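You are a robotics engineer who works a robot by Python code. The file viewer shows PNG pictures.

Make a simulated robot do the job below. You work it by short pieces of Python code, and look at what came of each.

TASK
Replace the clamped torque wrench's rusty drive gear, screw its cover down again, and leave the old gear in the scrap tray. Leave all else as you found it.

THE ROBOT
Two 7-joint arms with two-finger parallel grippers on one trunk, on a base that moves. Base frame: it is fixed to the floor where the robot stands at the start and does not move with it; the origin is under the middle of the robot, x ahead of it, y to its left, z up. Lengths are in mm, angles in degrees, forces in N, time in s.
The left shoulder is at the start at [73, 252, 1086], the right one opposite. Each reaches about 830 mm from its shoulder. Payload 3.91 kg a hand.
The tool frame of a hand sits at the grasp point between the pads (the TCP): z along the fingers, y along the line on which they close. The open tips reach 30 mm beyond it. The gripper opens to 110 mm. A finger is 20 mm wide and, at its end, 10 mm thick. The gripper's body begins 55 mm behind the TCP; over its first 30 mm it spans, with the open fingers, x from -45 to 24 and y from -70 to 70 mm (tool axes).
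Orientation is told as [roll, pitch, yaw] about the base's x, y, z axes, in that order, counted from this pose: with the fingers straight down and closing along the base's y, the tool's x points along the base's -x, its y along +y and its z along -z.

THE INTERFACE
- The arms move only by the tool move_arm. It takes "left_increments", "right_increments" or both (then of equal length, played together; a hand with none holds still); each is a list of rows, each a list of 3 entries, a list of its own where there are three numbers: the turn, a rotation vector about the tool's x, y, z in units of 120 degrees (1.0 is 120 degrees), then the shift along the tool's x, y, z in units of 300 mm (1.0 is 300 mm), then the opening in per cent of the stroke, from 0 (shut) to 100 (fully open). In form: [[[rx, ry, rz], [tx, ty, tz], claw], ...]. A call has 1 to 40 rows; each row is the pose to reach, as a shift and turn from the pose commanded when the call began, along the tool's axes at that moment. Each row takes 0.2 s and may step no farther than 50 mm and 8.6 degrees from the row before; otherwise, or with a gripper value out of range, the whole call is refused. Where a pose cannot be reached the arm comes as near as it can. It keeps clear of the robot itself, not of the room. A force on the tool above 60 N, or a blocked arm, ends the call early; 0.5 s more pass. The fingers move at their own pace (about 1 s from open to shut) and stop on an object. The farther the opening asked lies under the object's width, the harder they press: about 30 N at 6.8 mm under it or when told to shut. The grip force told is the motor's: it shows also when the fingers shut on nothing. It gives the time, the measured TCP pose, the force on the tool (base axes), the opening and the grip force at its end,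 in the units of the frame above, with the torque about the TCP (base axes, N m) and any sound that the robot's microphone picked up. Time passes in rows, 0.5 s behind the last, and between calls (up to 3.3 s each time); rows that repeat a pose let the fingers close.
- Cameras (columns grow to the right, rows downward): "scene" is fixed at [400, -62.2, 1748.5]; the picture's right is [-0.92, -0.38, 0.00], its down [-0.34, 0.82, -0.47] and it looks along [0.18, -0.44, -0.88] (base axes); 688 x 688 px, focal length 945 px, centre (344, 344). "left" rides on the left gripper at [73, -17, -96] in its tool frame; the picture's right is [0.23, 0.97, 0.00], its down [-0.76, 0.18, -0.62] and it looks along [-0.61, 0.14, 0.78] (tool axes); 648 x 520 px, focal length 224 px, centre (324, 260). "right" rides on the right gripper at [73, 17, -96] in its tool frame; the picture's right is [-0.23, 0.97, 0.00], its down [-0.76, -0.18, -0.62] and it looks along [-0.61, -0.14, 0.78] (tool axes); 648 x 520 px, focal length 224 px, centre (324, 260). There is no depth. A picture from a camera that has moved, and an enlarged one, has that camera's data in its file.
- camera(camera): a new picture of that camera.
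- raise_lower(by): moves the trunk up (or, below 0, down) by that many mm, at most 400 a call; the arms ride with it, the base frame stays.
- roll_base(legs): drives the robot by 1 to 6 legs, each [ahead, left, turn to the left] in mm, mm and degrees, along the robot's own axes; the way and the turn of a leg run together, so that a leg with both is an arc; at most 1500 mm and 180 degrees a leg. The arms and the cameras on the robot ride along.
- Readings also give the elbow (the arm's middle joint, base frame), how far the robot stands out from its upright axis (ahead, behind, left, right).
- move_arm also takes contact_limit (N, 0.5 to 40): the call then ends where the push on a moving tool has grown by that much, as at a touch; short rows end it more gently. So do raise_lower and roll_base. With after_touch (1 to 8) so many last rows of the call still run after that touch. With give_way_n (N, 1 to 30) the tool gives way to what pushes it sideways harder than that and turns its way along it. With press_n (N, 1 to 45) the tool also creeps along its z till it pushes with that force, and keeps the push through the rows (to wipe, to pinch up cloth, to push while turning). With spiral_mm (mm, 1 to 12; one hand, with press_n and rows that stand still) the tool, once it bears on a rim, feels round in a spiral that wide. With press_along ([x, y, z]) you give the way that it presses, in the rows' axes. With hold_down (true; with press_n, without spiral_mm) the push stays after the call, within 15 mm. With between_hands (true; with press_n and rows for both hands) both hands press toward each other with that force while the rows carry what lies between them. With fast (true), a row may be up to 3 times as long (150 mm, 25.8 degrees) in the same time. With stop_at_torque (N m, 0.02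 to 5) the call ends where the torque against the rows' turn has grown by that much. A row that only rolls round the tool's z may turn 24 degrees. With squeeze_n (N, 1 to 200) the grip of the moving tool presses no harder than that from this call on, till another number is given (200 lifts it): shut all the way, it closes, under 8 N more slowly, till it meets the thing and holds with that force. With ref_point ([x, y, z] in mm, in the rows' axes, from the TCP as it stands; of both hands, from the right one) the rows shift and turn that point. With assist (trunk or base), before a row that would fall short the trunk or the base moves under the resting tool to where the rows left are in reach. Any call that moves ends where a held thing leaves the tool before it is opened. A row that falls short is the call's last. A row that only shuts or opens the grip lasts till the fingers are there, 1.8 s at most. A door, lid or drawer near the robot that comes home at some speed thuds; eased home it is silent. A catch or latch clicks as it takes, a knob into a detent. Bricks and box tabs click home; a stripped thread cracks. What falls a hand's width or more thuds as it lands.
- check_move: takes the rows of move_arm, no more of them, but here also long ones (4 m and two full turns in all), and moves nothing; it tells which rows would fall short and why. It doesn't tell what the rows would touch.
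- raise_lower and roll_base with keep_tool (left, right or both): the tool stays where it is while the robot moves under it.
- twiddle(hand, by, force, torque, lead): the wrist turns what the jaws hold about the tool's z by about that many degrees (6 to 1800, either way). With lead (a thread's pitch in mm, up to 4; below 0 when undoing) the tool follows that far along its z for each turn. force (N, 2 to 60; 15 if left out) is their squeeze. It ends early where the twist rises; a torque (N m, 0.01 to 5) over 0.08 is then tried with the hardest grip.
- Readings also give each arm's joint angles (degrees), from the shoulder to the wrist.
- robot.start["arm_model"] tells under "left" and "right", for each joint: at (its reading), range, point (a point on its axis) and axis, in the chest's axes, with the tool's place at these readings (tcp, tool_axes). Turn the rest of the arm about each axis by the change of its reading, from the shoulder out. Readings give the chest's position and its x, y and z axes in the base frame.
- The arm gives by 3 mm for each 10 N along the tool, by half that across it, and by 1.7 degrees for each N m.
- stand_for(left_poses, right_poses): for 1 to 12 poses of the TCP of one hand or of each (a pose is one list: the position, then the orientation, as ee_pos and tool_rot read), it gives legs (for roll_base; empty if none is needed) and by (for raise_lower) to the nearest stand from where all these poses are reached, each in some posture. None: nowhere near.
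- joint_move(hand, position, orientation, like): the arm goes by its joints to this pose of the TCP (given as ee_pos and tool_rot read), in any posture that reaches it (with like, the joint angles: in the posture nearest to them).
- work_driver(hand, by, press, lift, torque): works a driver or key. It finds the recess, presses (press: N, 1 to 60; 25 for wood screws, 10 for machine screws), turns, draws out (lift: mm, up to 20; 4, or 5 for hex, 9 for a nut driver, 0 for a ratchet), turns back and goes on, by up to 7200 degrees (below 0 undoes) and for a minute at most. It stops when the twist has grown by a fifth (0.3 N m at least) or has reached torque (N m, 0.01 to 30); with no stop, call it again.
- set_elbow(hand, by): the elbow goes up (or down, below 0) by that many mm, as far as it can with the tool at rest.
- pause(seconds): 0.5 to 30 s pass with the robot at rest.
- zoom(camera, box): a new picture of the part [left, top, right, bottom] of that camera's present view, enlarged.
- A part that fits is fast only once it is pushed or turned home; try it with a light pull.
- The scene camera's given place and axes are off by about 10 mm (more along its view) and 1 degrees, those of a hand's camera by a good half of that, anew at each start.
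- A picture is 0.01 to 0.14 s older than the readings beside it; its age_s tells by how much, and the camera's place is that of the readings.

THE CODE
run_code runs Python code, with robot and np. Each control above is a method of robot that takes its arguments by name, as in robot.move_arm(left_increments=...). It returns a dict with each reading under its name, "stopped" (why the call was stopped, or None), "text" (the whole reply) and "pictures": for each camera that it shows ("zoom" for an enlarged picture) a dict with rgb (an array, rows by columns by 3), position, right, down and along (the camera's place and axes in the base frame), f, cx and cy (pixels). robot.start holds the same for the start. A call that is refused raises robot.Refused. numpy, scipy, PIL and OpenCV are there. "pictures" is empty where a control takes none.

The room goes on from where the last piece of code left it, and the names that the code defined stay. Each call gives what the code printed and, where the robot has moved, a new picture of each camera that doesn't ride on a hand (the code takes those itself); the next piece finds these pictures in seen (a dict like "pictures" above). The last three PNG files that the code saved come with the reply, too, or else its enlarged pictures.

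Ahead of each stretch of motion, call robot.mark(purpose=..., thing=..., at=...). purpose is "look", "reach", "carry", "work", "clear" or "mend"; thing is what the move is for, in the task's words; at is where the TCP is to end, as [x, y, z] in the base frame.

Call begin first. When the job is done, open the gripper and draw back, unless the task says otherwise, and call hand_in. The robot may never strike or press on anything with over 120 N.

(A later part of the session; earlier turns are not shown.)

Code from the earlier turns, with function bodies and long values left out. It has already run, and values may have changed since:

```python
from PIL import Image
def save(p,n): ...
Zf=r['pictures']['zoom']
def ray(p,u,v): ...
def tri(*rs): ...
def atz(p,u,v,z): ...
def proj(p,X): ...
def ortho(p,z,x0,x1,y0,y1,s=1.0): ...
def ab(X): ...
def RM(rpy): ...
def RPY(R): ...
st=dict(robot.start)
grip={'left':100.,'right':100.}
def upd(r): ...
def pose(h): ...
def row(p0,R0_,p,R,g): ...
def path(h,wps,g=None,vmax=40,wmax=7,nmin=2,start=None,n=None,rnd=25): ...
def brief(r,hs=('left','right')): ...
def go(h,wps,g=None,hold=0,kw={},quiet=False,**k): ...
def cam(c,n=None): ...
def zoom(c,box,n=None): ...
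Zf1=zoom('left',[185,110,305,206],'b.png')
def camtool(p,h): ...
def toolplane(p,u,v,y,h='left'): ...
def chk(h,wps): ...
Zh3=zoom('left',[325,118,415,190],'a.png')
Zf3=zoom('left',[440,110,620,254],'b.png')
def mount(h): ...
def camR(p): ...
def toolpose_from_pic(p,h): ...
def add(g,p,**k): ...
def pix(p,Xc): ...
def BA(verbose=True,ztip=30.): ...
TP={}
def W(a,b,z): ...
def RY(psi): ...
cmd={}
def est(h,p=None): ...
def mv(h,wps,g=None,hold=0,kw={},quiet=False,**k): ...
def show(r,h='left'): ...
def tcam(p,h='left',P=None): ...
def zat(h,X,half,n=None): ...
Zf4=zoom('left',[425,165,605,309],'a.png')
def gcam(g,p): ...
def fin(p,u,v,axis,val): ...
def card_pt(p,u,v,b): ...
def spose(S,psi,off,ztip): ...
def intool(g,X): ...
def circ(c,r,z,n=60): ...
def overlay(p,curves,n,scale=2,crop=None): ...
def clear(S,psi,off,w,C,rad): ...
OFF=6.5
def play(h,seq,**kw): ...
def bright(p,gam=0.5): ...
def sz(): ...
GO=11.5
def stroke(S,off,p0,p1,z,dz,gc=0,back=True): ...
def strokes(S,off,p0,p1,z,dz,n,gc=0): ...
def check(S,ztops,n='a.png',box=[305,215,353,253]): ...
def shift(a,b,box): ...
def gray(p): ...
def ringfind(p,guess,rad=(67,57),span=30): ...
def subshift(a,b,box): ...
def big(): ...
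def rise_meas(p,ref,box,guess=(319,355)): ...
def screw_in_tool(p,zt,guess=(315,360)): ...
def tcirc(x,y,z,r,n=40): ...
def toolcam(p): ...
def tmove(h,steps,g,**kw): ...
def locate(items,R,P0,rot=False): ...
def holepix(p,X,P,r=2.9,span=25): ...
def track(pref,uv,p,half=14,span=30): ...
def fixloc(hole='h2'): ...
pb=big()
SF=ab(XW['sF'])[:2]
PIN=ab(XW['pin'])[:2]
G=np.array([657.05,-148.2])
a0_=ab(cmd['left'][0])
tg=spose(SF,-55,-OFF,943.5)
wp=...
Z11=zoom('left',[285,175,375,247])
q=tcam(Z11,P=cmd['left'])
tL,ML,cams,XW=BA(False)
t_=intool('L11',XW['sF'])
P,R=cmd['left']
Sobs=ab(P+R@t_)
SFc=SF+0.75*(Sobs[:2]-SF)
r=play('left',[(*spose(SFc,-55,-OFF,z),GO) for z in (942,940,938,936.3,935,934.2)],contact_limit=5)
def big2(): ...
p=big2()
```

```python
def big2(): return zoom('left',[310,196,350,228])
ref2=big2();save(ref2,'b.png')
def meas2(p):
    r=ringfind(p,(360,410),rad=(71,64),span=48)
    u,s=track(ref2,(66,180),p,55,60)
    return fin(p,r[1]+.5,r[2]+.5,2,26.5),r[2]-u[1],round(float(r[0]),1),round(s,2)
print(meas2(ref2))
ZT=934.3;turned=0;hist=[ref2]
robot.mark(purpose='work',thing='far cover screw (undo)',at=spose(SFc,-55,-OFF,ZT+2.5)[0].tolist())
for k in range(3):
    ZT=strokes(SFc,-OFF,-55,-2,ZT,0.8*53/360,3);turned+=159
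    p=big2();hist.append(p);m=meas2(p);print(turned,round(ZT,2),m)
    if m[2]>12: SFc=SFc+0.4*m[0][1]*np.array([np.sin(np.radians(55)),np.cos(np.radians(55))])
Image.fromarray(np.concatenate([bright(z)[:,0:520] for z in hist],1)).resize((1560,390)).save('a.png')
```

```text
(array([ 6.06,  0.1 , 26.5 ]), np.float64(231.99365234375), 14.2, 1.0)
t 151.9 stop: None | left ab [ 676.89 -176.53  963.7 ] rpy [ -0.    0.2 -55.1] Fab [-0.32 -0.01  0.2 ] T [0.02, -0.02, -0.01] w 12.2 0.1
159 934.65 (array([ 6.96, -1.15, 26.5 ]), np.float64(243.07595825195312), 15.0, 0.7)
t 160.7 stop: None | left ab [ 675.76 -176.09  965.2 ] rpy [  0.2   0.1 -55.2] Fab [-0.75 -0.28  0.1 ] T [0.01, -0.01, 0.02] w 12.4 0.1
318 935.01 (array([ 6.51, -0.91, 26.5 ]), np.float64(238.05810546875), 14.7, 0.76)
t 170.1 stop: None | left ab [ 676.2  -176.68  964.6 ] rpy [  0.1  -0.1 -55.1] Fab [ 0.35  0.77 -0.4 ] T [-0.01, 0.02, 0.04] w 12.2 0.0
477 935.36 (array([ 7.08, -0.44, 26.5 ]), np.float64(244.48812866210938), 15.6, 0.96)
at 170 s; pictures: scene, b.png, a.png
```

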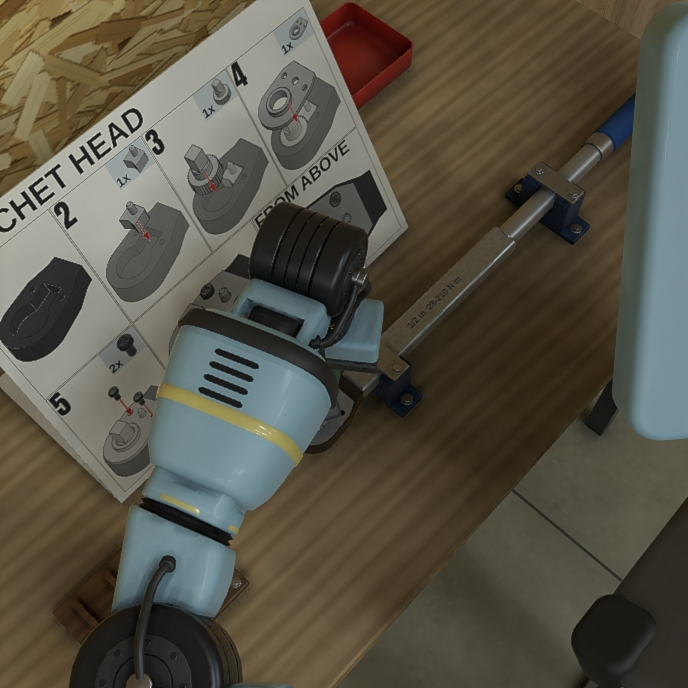

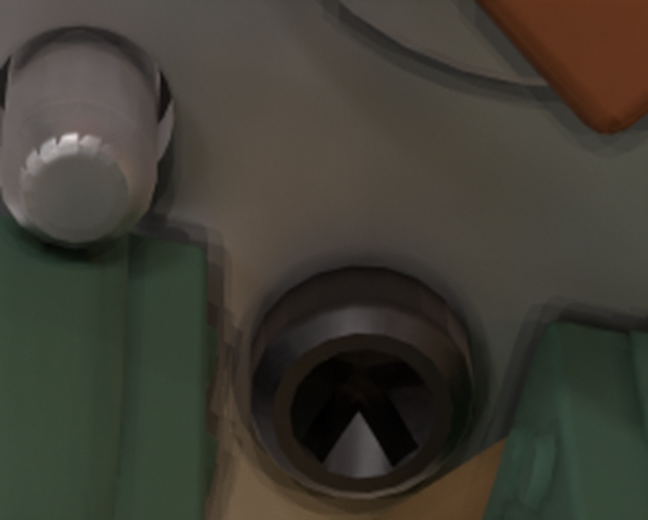

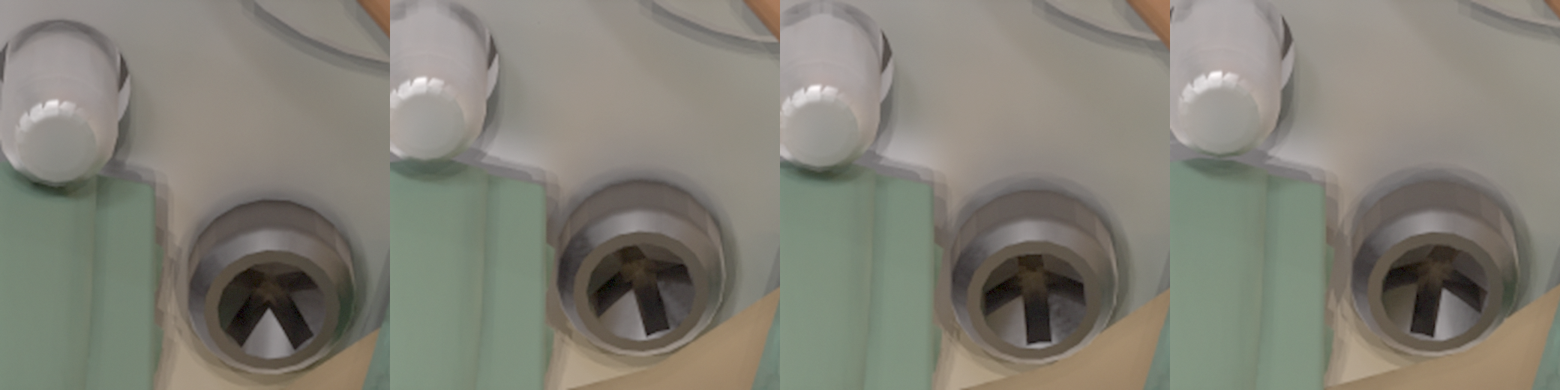

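```python
def meas2(p):
    r=ringfind(p,(350,400),rad=(71,64),span=48)
    u,s=track(ref2,(100,170),p,45,60)
    return fin(p,r[1]+.5,r[2]+.5,2,26.5),round(float(r[2]-u[1]),1),round(float(r[0]),1),round(s,2)
print([meas2(p)[1] for p in hist])
for k in range(4):
    ZT=strokes(SFc,-OFF,-55,-2,ZT,0.8*53/360,3);turned+=159
    p=big2();hist.append(p);m=meas2(p);print(turned,round(ZT,2),m)
    if m[2]>12: SFc=SFc+0.4*m[0][1]*np.array([np.sin(np.radians(55)),np.cos(np.radians(55))])
dz=0.8*53/360
seq=stroke(SFc,-OFF,-55,-2,ZT,dz)+stroke(SFc,-OFF,-55,-2,ZT+dz,dz)+stroke(SFc,-OFF,-55,-2,ZT+2*dz,dz,back=False);ZT+=3*dz;turned+=159
r=play('left',seq,fast=True);show(r);pa=big2()
r=play('left',[(*spose(SFc,-2,-OFF,ZT+d),0) for d in (1,2,3)],contact_limit=5);show(r);pb=big2()
print(turned,ZT,SFc)
Image.fromarray(np.concatenate([bright(z) for z in (pa,pb)],1)).save('a.png')
```

```text
[242.0, 246.4, 246.8, 255.1]
t 179.1 stop: None | left ab [ 675.59 -177.33  966.7 ] rpy [  0.3   0.  -55.2] Fab [-0.51  0.23 -0.3 ] T [-0.03, -0.01, -0.01] w 12.2 0.1
636 935.71 (array([ 6.86, -0.39, 26.5 ]), 256.8, 15.0, 1.0)
t 187.8 stop: None | left ab [ 675.94 -176.56  966.8 ] rpy [  0.1  -0.1 -55.2] Fab [-0.04  0.09  0.3 ] T [-0.03, 0.01, 0.0] w 12.3 0.1
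795 936.07 (array([ 6.68,  0.84, 26.5 ]), 277.2, 13.8, 0.99)
t 196.4 stop: None | left ab [ 676.21 -177.    966.8 ] rpy [  0.1   0.3 -55.3] Fab [ 0.12  0.26 -0.9 ] T [-0.01, 0.0, 0.0] w 12.2 0.1
954 936.42 (array([ 6.57,  0.74, 26.5 ]), 286.1, 14.6, 0.99)
t 205.3 stop: None | left ab [ 676.38 -176.61  966.9 ] rpy [  0.   -0.1 -55.2] Fab [ 0.27 -0.43  0.1 ] T [0.01, -0.02, 0.02] w 12.2 0.1
1113 936.77 (array([ 6.32,  0.03, 26.5 ]), 290.4, 14.5, 0.99)
t 212.6 stop: None | left ab [ 679.24 -172.55  967.9 ] rpy [ 0.1 -0.2 -1.9] Fab [ 2.55 -2.25  0.4 ] T [-0.03, -0.02, -0.04] w 7.3 30.3
t 213.8 stop: stopped in row 3 (left hand): the force on the tool changed by as much as was asked; the commanded pose now lies on the row's line, as far along as the tool got | left ab [ 679.28 -172.64  967.9 ] rpy [ 0.2  0.  -2.1] Fab [-0.94  0.5   0.4 ] T [-0.01, 0.02, 0.03] w 7.3 29.8
  > stopped in row 3 (left hand): the force on the tool changed by as much as was asked; the commanded pose now lies on the row's line, as far along as the tool got
1272 937.126666666666 [ 672.12 -172.17]
at 214 s; pictures: scene, a.png
```

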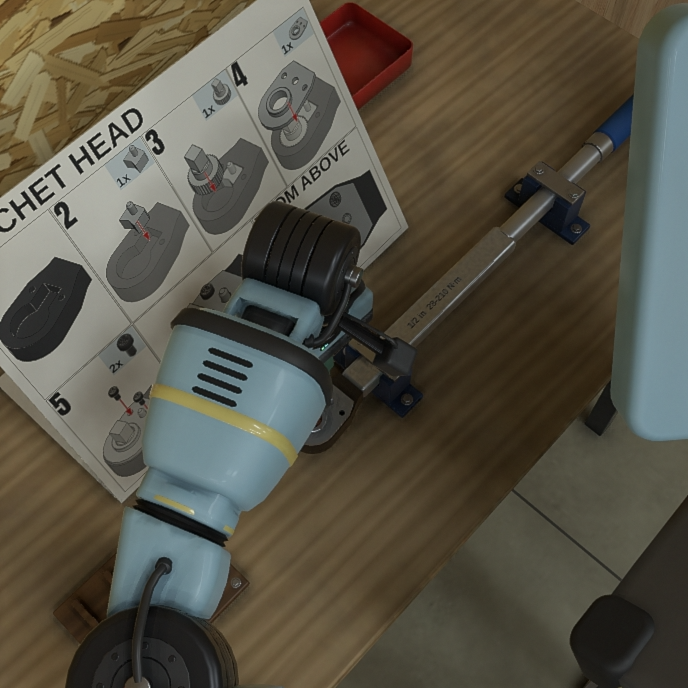

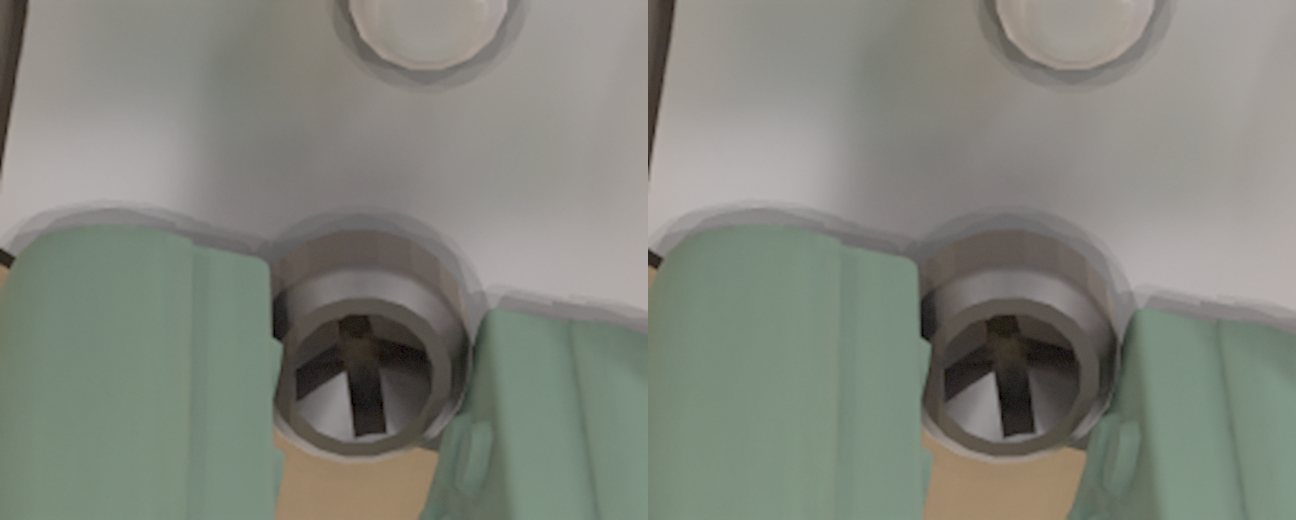

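```python
cmd['left']=spose(SFc,-2,-OFF,ZT+0.3);grip['left']=0
SFc=SFc+[-0.3,0]
def backswing(S,off,p1,p0,z): return [(*spose(S,p1,off,z),GO)]+[(*spose(S,p1+(p0-p1)*f,off,z),GO) for f in (.16,.5,.84,1,1)]
ZT=936.9
seq=backswing(SFc,-OFF,-2,-55,ZT)+stroke(SFc,-OFF,-55,-2,ZT,dz)+stroke(SFc,-OFF,-55,-2,ZT+dz,dz)+stroke(SFc,-OFF,-55,-2,ZT+2*dz,dz,back=False);ZT+=3*dz;turned+=159
r=play('left',seq,fast=True);show(r);pa=big2()
r=play('left',[(*spose(SFc,-2,-OFF,ZT+d),0) for d in (1,2,3)],contact_limit=5);show(r);pb=big2()
print(turned,ZT,SFc)
Image.fromarray(np.concatenate([bright(z) for z in (pa,pb)],1)).save('a.png')
```

```text
t 222.5 stop: None | left ab [ 678.89 -172.47  968.  ] rpy [ 0.1  0.2 -2.2] Fab [ 2.33 -0.52  0.2 ] T [-0.02, -0.06, 0.03] w 7.6 30.5
t 223.8 stop: stopped in row 3 (left hand): the force on the tool changed by as much as was asked; the commanded pose now lies on the row's line, as far along as the tool got | left ab [ 678.89 -172.47  968.  ] rpy [ 0.1  0.2 -2.2] Fab [-0.13  0.06 -0.3 ] T [-0.01, -0.04, -0.03] w 7.6 30.3
  > stopped in row 3 (left hand): the force on the tool changed by as much as was asked; the commanded pose now lies on the row's line, as far along as the tool got
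1431 937.2533333333333 [ 671.82 -172.17]
at 224 s; pictures: scene, a.png
```

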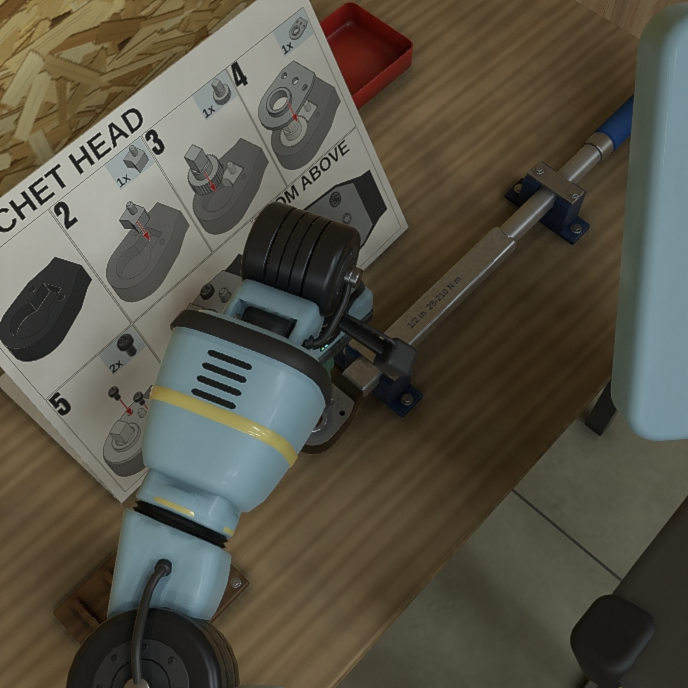

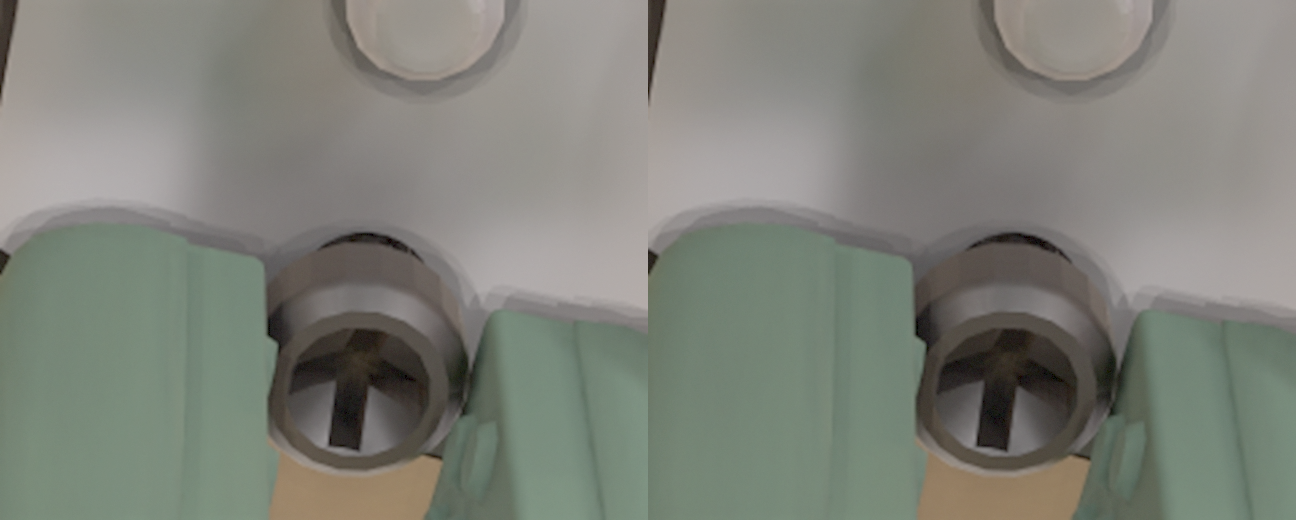

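```python
cmd['left']=spose(SFc,-2,-OFF,ZT+0.3);grip['left']=0
ZT=937.1
seq=backswing(SFc,-OFF,-2,-55,ZT)+stroke(SFc,-OFF,-55,-2,ZT,dz)+stroke(SFc,-OFF,-55,-2,ZT+dz,dz)+stroke(SFc,-OFF,-55,-2,ZT+2*dz,dz,back=False);ZT+=3*dz;turned+=159
r=play('left',seq,fast=True);show(r);pa=big2()
r=play('left',[(*spose(SFc,-2,-OFF,ZT+d),0) for d in (1,2,3)],contact_limit=5);show(r);pb=big2()
print(turned,ZT,SFc)
Image.fromarray(np.concatenate([bright(z) for z in (pa,pb)],1)).save('a.png')
```

```text
t 233.0 stop: None | left ab [ 678.44 -172.96  967.5 ] rpy [ 0.2  0.2 -2.2] Fab [ 0.05 -1.26 -0.5 ] T [-0.02, 0.0, -0.05] w 7.6 29.7
t 233.8 stop: None | left ab [ 677.46 -172.36  969.8 ] rpy [ 0.2  0.1 -2.3] Fab [0.3  0.33 0.7 ] T [0.01, 0.02, 0.0] w 7.6 30.1
1590 937.4533333333334 [ 671.82 -172.17]
at 234 s; pictures: scene, a.png
```

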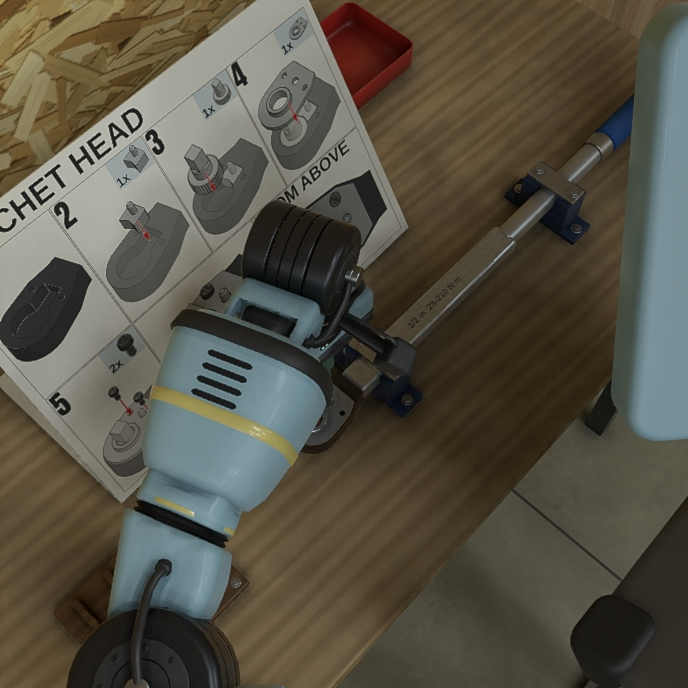

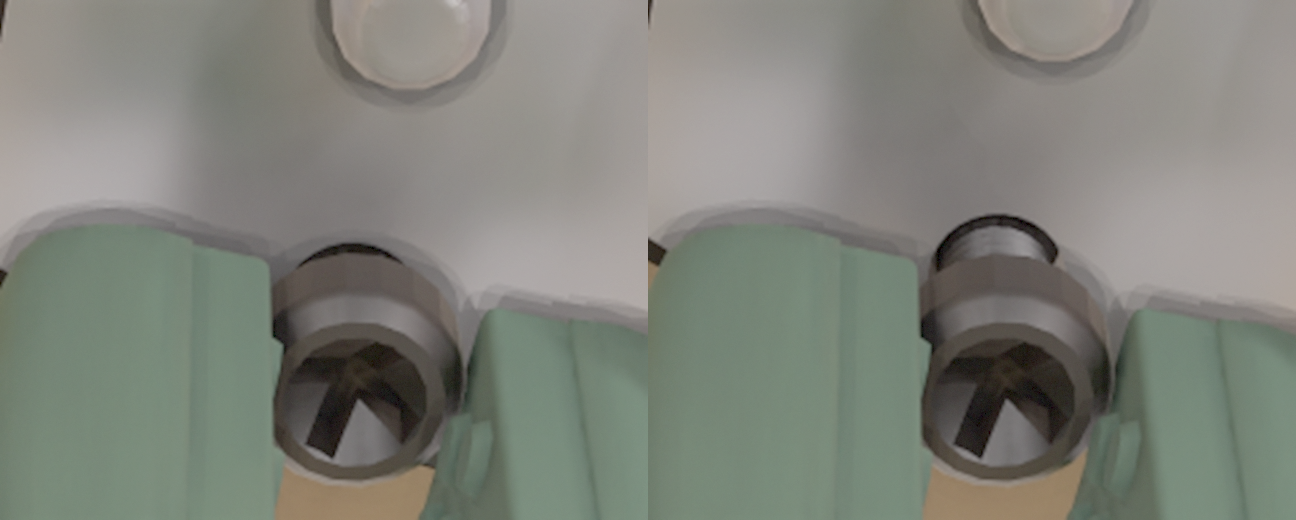

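```python
H2=ab(XW['h2']);H1=ab(XW['h1']);print(H2)
robot.mark(purpose='carry',thing='far cover screw to the screw block',at=spose(H2[:2],0,-OFF,H2[2]+2)[0].tolist())
wp=[spose(SFc,-2,-OFF,966),spose(SFc+[-2,10],-2,-OFF,978),spose([655,-100],-1,-OFF,982),spose(H2[:2]+[3,-25],0,-OFF,962),spose(H2[:2],0,-OFF,938),spose(H2[:2],0,-OFF,H2[2]+12.5)]
r=mv('left',wp,vmax=25)
p=big2();Zf12=zoom('left',[180,150,390,318],'b.png')
overlay(toolcam(p),[tcirc(6.5,-.2,26.5,3.6),tcirc(6.5,-.2,30.3,4.5),tcirc(6.5,-.2,39.1,2.4)],'a.png')
print([proj(tcam(Zf12,P=cmd['left']),XW[n]) for n in('b1','b2','ng','h2')],proj(tcam(p,P=cmd['left']),XW['h2']))
```

```text
[625.76 108.21 900.33]
t 237.5 stop: None | left ab [632.63 107.46 943.7 ] rpy [ 0.2  0.  -0. ] Fab [-0.26  0.12 -0.4 ] T [0.0, 0.01, 0.01] w 7.6 30.5
[array([-27.27,  -2.73]), array([ 32.64, 337.48]), array([193.29, 337.63]), array([467.9 , 184.05])] [350.38 218.29]
at 237 s; pictures: scene, b.png, a.png
```

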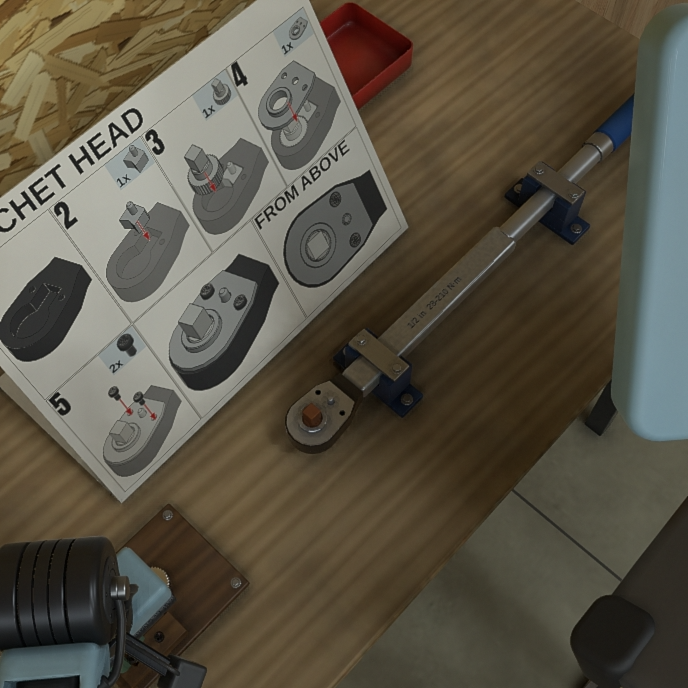

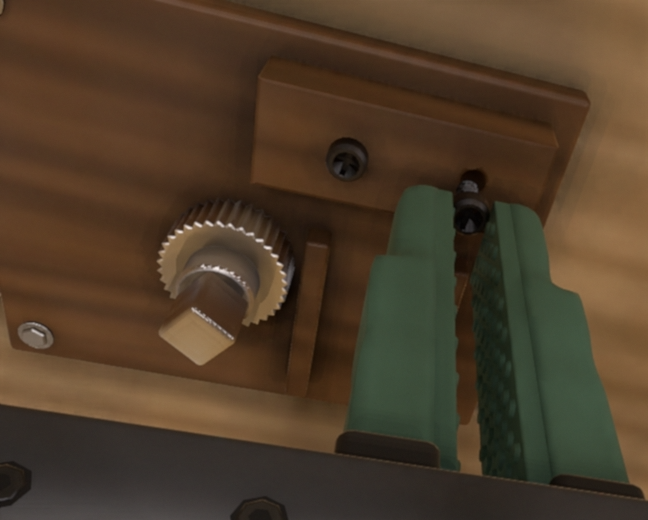

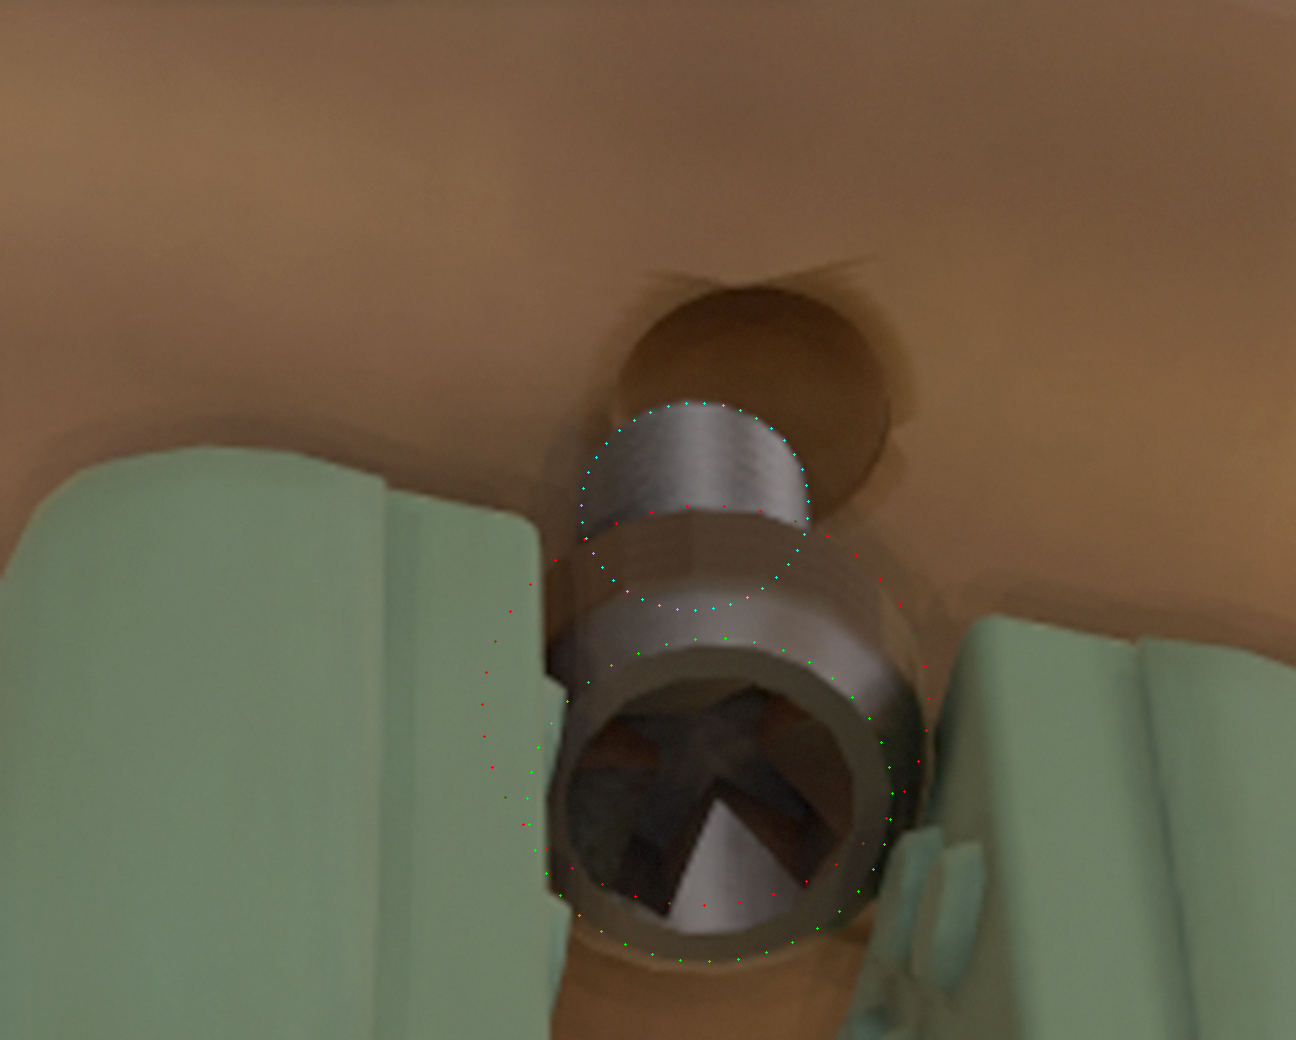

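```python
P,R,e=locate([(Zf12,XW['b2'],(34,336)),(Zf12,XW['ng'],(198,337)),(p,XW['h2'],(377.5,206))],cmd['left'][1],cmd['left'][0],True)
h=R.T@(XW['h2']-P);print(ab(P),ab(cmd['left'][0]),e,h)
dx,dy=h[0]-6.5,h[1]+0.2;gap=h[2]-39.1
robot.mark(purpose='carry',thing='far cover screw into the screw block',at=spose(H2[:2],0,-OFF,H2[2]+2)[0].tolist())
r=tmove('left',[(dx,dy,gap*.4),(dx,dy,gap-1)],0);show(r)
p=big2();overlay(toolcam(p),[tcirc(6.5,-.2,40.1,2.9)],'a.png',scale=1)
```

```text
[633.23 107.19 942.45] [632.26 108.21 942.83] [ 0.5  0.5 -0.9 -0.7  0.1  0.1] [ 7.49  0.94 42.12]
t 238.0 stop: None | left ab [632.19 108.36 942.6 ] rpy [ 0.  -0.2 -0.1] Fab [ 0.96 -0.28  4.1 ] T [-0.04, 0.01, -0.01] w 7.6 29.9
at 238 s; pictures: scene, a.png
```

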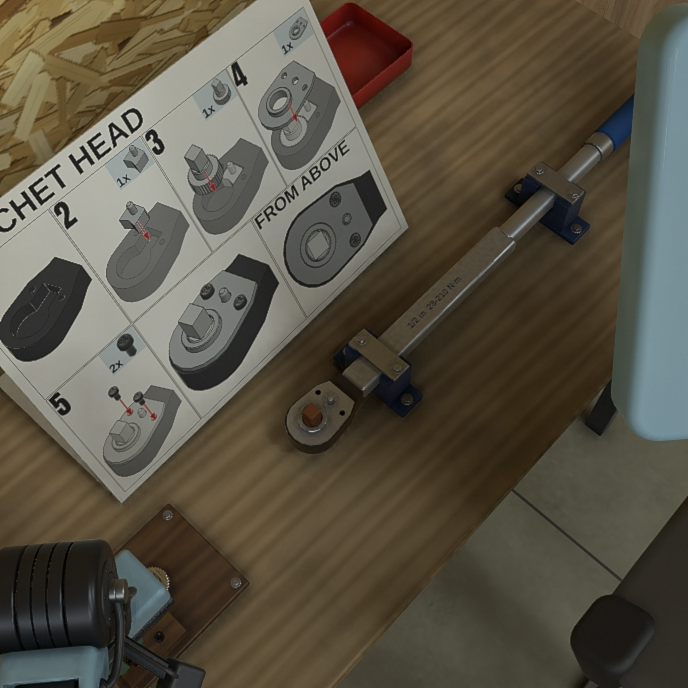

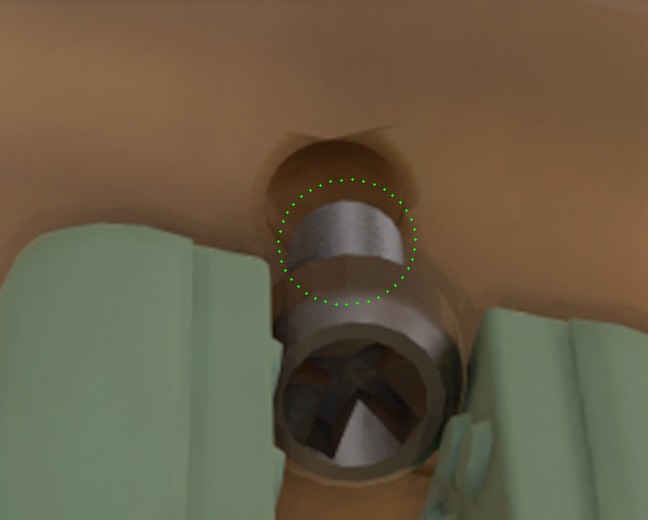

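```python
Zf13=zoom('left',[180,150,390,318]);Zs13=zoom('left',[265,175,355,247],'a.png')
u1,s1=track(Zf12,(34,336),Zf13,18,14);u2,s2=track(Zf12,(198,337),Zf13,25,30);print(u1,u2,s1,s2)
P,R,e=locate([(Zf13,XW['b2'],u1),(Zf13,XW['ng'],u2),(p,XW['h2'],(337.5,203.5))],cmd['left'][1],cmd['left'][0],True)
h=R.T@(XW['h2']-P);print(ab(P),ab(cmd['left'][0]),e,h)
q=tcam(Zs13,P=(P,R))
overlay(q,[circ(H1,3.6,H1[2]+3.8,30),circ(H1,3.6,H1[2]+6,30),circ(H1,2.9,H1[2],30)],'a.png')
zoom('scene',[120,600,200,680],'b.png')
```

```text
[ 28.28 334.91] [189.98 336.17] 0.9931222200393677 0.9956574440002441
[632.9  108.93 942.54] [631.27 109.36 940.8 ] [ 0.4  0.6 -0.6 -0.7  0.1  0. ] [ 7.18 -0.74 42.21]
at 238 s; pictures: a.png, b.png
```

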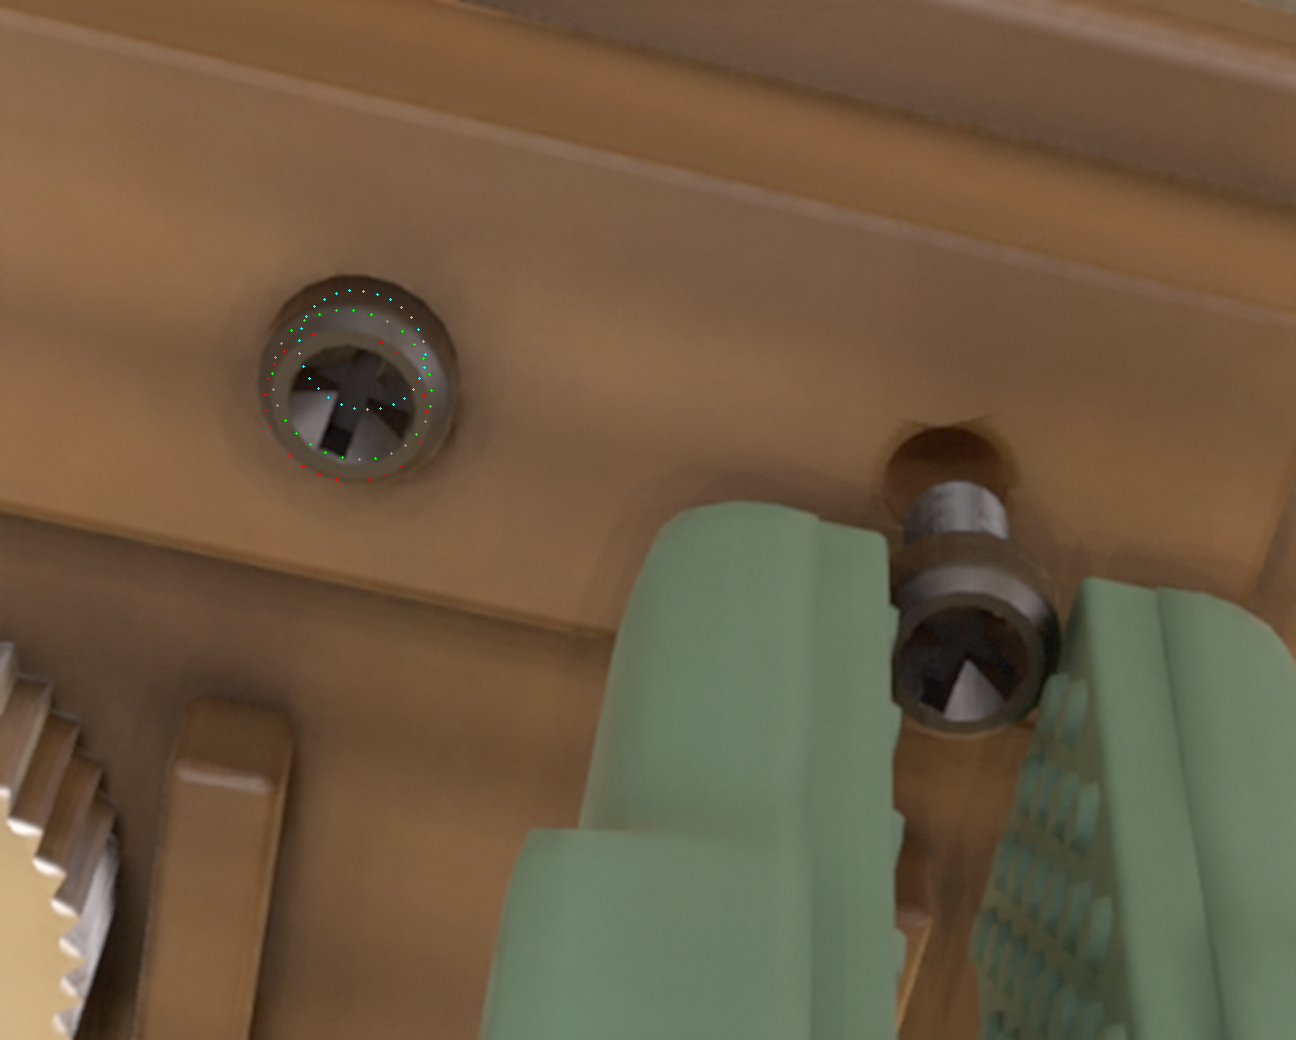

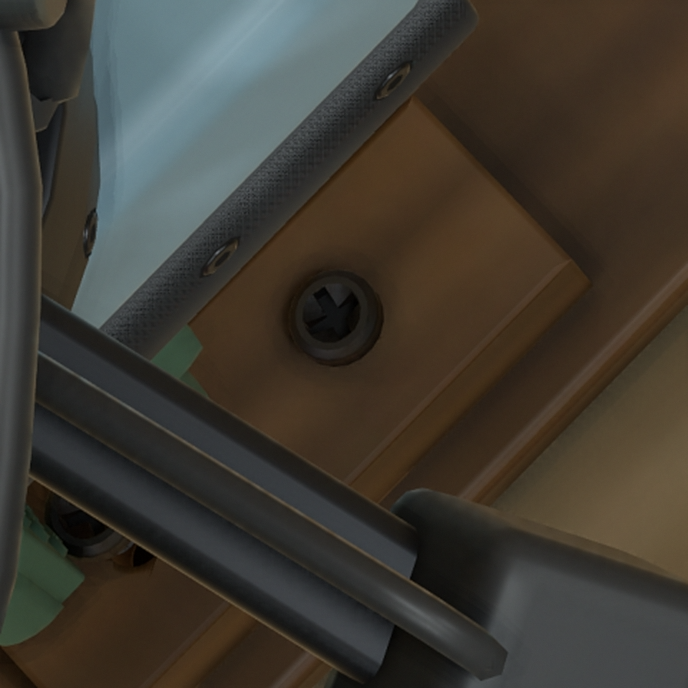

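```python
r=tmove('left',[(.3,-.3,-1.2),(.6,-.6,-1.2),(.6,-.6,-.5),(.6,-.6,.5)],0,contact_limit=6);show(r)
p=big2();overlay(toolcam(p),[tcirc(6.5,-.2,40.1,2.9)],'a.png',scale=1)
```

```text
t 239.1 stop: None | left ab [631.1  109.55 941.3 ] rpy [ 0.  -0.1 -0.1] Fab [-0.06 -0.13 -0.2 ] T [-0.01, 0.0, -0.04] w 7.6 30.2
at 239 s; pictures: scene, a.png
```

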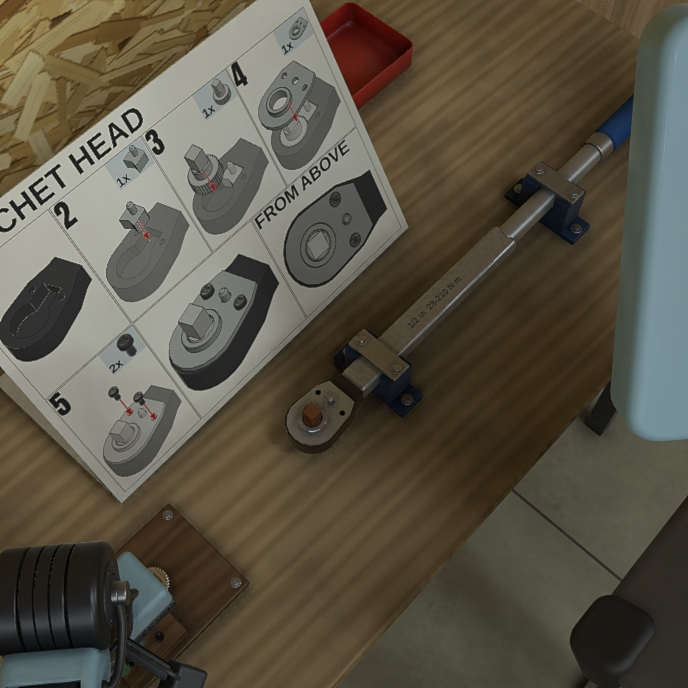

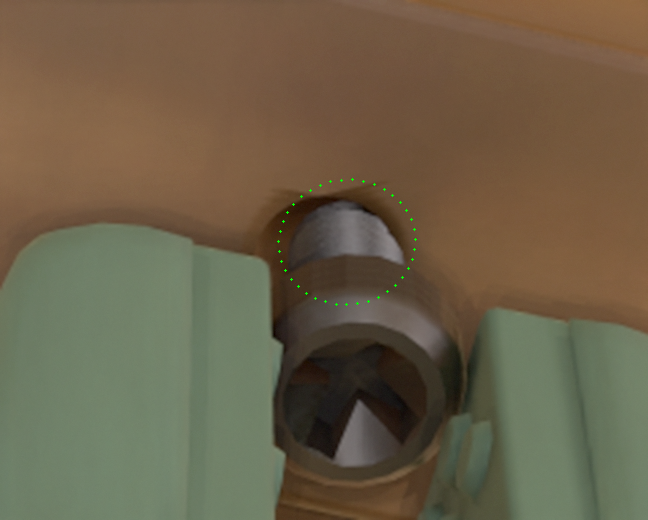

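```python
r=tmove('left',[(-.3,-.2,d) for d in (2,4.5,6.5,7.6)],0,contact_limit=6);show(r)
p=big2();pa=p;CMD2=cmd['left'];print(ab(CMD2[0]))
robot.mark(purpose='clear',thing='far cover screw in the block',at=(cmd['left'][0]+[0,0,40]).tolist())
r=tmove('left',[(0,0,0)],GO);show(r);pb=big2()
Image.fromarray(np.concatenate([bright(z) for z in (pa,pb)],1)).save('a.png')
Zhs=zoom('scene',[275,365,375,465],'b.png')
```

```text
t 240.2 stop: None | left ab [632.39 108.97 932.8 ] rpy [ 0.  -0.1 -0.1] Fab [-0.44  0.05 -0.3 ] T [0.0, 0.03, -0.01] w 7.6 30.0
[630.97 108.56 932.7 ]
t 240.8 stop: None | left ab [632.26 109.03 932.8 ] rpy [ 0.  -0.1 -0.1] Fab [-0.57  0.11  0.5 ] T [0.0, 0.01, 0.01] w 12.6 0.0
at 241 s; pictures: scene, a.png, b.png
```

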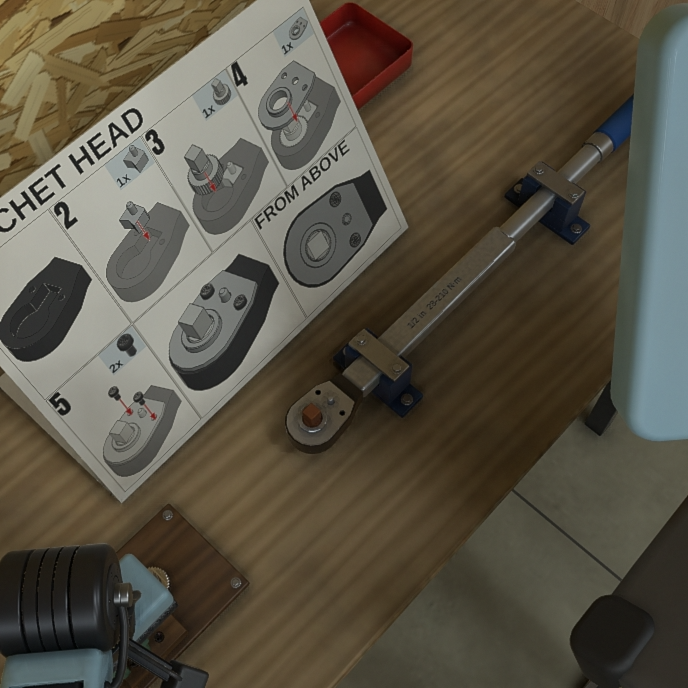

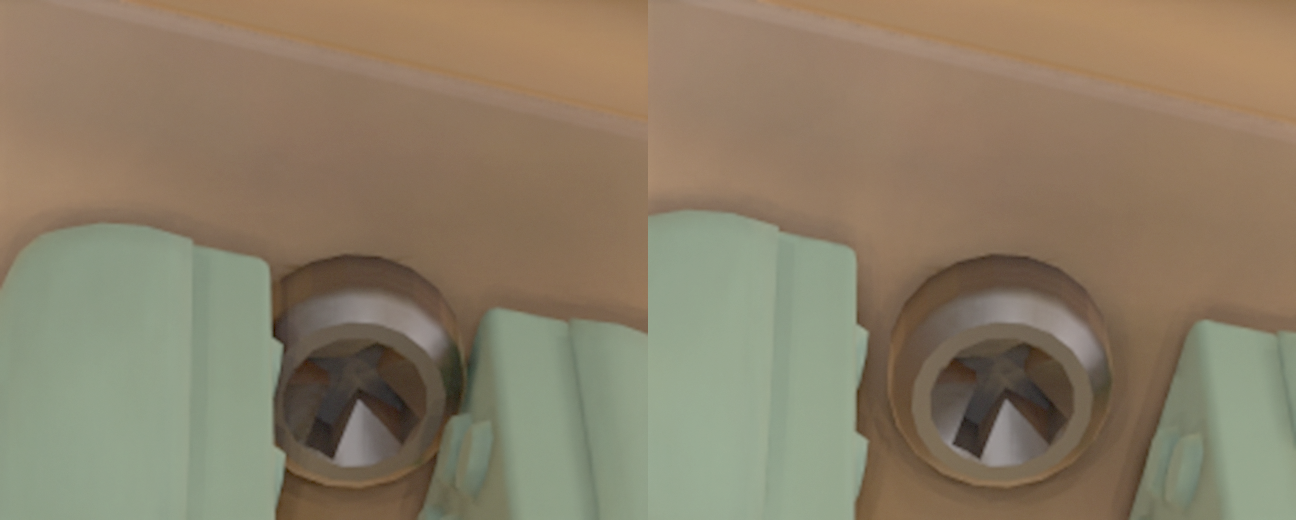

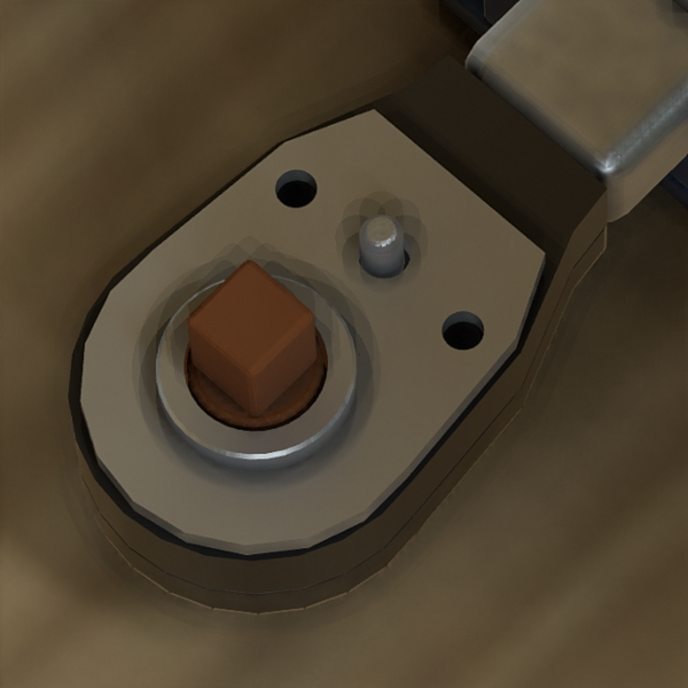

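```python
qS=gcam('S',Zf);q4=gcam('L4',Zf4);q3=gcam('L3',Zf3);q1=gcam('L1',Zf1)
for n,a,b,c in [('r1n',(323,441),(363,280),(343,341)),('r1f',(196,311),(247,391),(303,436)),('r2n',(220,541),(452,300),(454,396)),('r2f',(96,408),(330,406),(407,482))]:
    X,e=tri(ray(qS,*a),ray(q4,*b),ray(q1,*c));print(n,ab(X),np.round(e,1))
for n,a,b in [('blkNR',(462,500),(442,167)),('blkFR',(404,437),(377,240))]:
    X,e=tri(ray(qS,*a),ray(q4,*b));print(n,ab(X),np.round(e,1))
qh=gcam('S',Zhs)
out=[(374,110),(544,254),(516,346),(368,510),(336,532),(294,545),(247,545),(190,527),(130,490),(96,448),(82,398),(86,345),(110,291),(280,146)]
print(np.array([ab(atz(qh,*u,933.7))[:2]-G for u in out]).round(1).tolist())
print('holes',ab(atz(qh,296,189,933.7)),ab(atz(qh,463,330,933.7)),'pin',ab(atz(qh,381,231,939.5)),'boss',ab(atz(qh,257,364,937.5)))
print('plate',[ab(atz(qS,*u,886)) for u in [(405,86),(668,343),(27,441)]])
print('new gear sq',[ab(atz(qS,*u,921.4)) for u in [(309,307),(353,303),(356,346),(310,351)]])
print('old gear sq',[ab(atz(qh,*u,955)) for u in [(249,260),(314,318),(251,372),(189,318)]])
for a,b in zip([(249,260),(314,318),(251,372),(189,318)],[(350,452),(366,392),(458,408),(425,464)]):
    print(ab(tri(ray(qh,*a),ray(gcam('L3',Zh3),*b))[0]))
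```

```text
r1n [653.87  75.35 893.99] [0.2 0.3 0.1]
r1f [707.16  75.05 892.27] [0.7 0.8 1.1]
r2n [654.7  111.33 893.78] [0.2 0.1 0.1]
r2f [707.26 111.26 892.25] [0.8 1.  1.6]
blkNR [613.03  61.   899.27] [0.1 0.1]
blkFR [636.97  60.12 900.58] [0.6 0.6]
[[14.8, -39.6], [-17.1, -39.1], [-23.4, -26.5], [-24.7, 4.4], [-23.6, 9.6], [-20.7, 14.7], [-16.1, 18.9], [-8.7, 22.1], [0.9, 23.6], [8.5, 22.3], [14.9, 18.3], [19.9, 12.4], [23.0, 4.4], [20.7, -26.9]]
holes [ 671.65 -171.85  933.7 ] [ 640.56 -171.63  933.7 ] pin [ 656.88 -173.14  939.5 ] boss [ 656.62 -148.2   937.5 ]
plate [array([713.27,  -8.12, 886.  ]), array([605.18,  -6.64, 886.  ]), array([715.86, 129.43, 886.  ])]
new gear sq [array([674.29,  54.56, 921.4 ]), array([666.38,  45.97, 921.4 ]), array([657.32,  53.17, 921.4 ]), array([665.37,  62.23, 921.4 ])]
old gear sq [array([ 662.02, -153.32,  955.  ]), array([ 649.93, -152.96,  955.  ]), array([ 650.81, -141.75,  955.  ]), array([ 662.17, -141.91,  955.  ])]
[ 662.88 -154.06  953.26]
[ 652.37 -154.99  951.22]
[ 651.38 -142.27  953.2 ]
[ 662.69 -142.38  952.95]
at 241 s; pictures: none, as the robot has not moved
```

```python
G=np.array([657.0,-148.3])
a0_=ab(cmd['left'][0])
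r=tmove('left',[(0,0,-3),(0,0,-10)],GO) if False else None
tg=(W(G[0],G[1],974),RY(90))
robot.mark(purpose='reach',thing='cover',at=W(G[0],G[1],964).tolist())
wp=[(W(a0_[0],a0_[1],952),RY(0)),(W(636,85,985),RY(12)),(W(652,-90,1010),RY(72)),(W(G[0],G[1]+5,1000),RY(88)),(W(G[0],G[1],988),RY(90)),tg]
rows=path('left',wp,g=33,vmax=25,start=cmd['left'])
for i in range(2): rows[i][2]=GO
print(robot.check_move(left_increments=rows)['text'])
r=upd(robot.move_arm(left_increments=rows));grip['left']=33;cmd['left']=tg;show(r);print(st['left_joint angles'])
Z14=zoom('left',[260,150,410,270])
q=tcam(Z14,P=cmd['left'])
SN=ab(XW['sN'])[:2];SF=ab(XW['sF'])[:2];PIN=ab(XW['pin'])[:2]
overlay(q,[circ(G,13.5,937.5),circ(PIN,2,939.5,20),circ(SN,2.85,933.7,24)+circ(SF,2.85,933.7,24)],'a.png')
```

```text
every row is in reach
t 244.4 stop: None | left ab [ 657.49 -147.48  973.6 ] rpy [-0.2  0.  89.7] Fab [ 0.11 -0.28  0.4 ] T [0.01, 0.01, -0.03] w 36.6 0.1
[127.7, 29.1, -86.5, 100.4, -82.7, 95.6, -18.2]
at 244 s; pictures: scene, a.png
```

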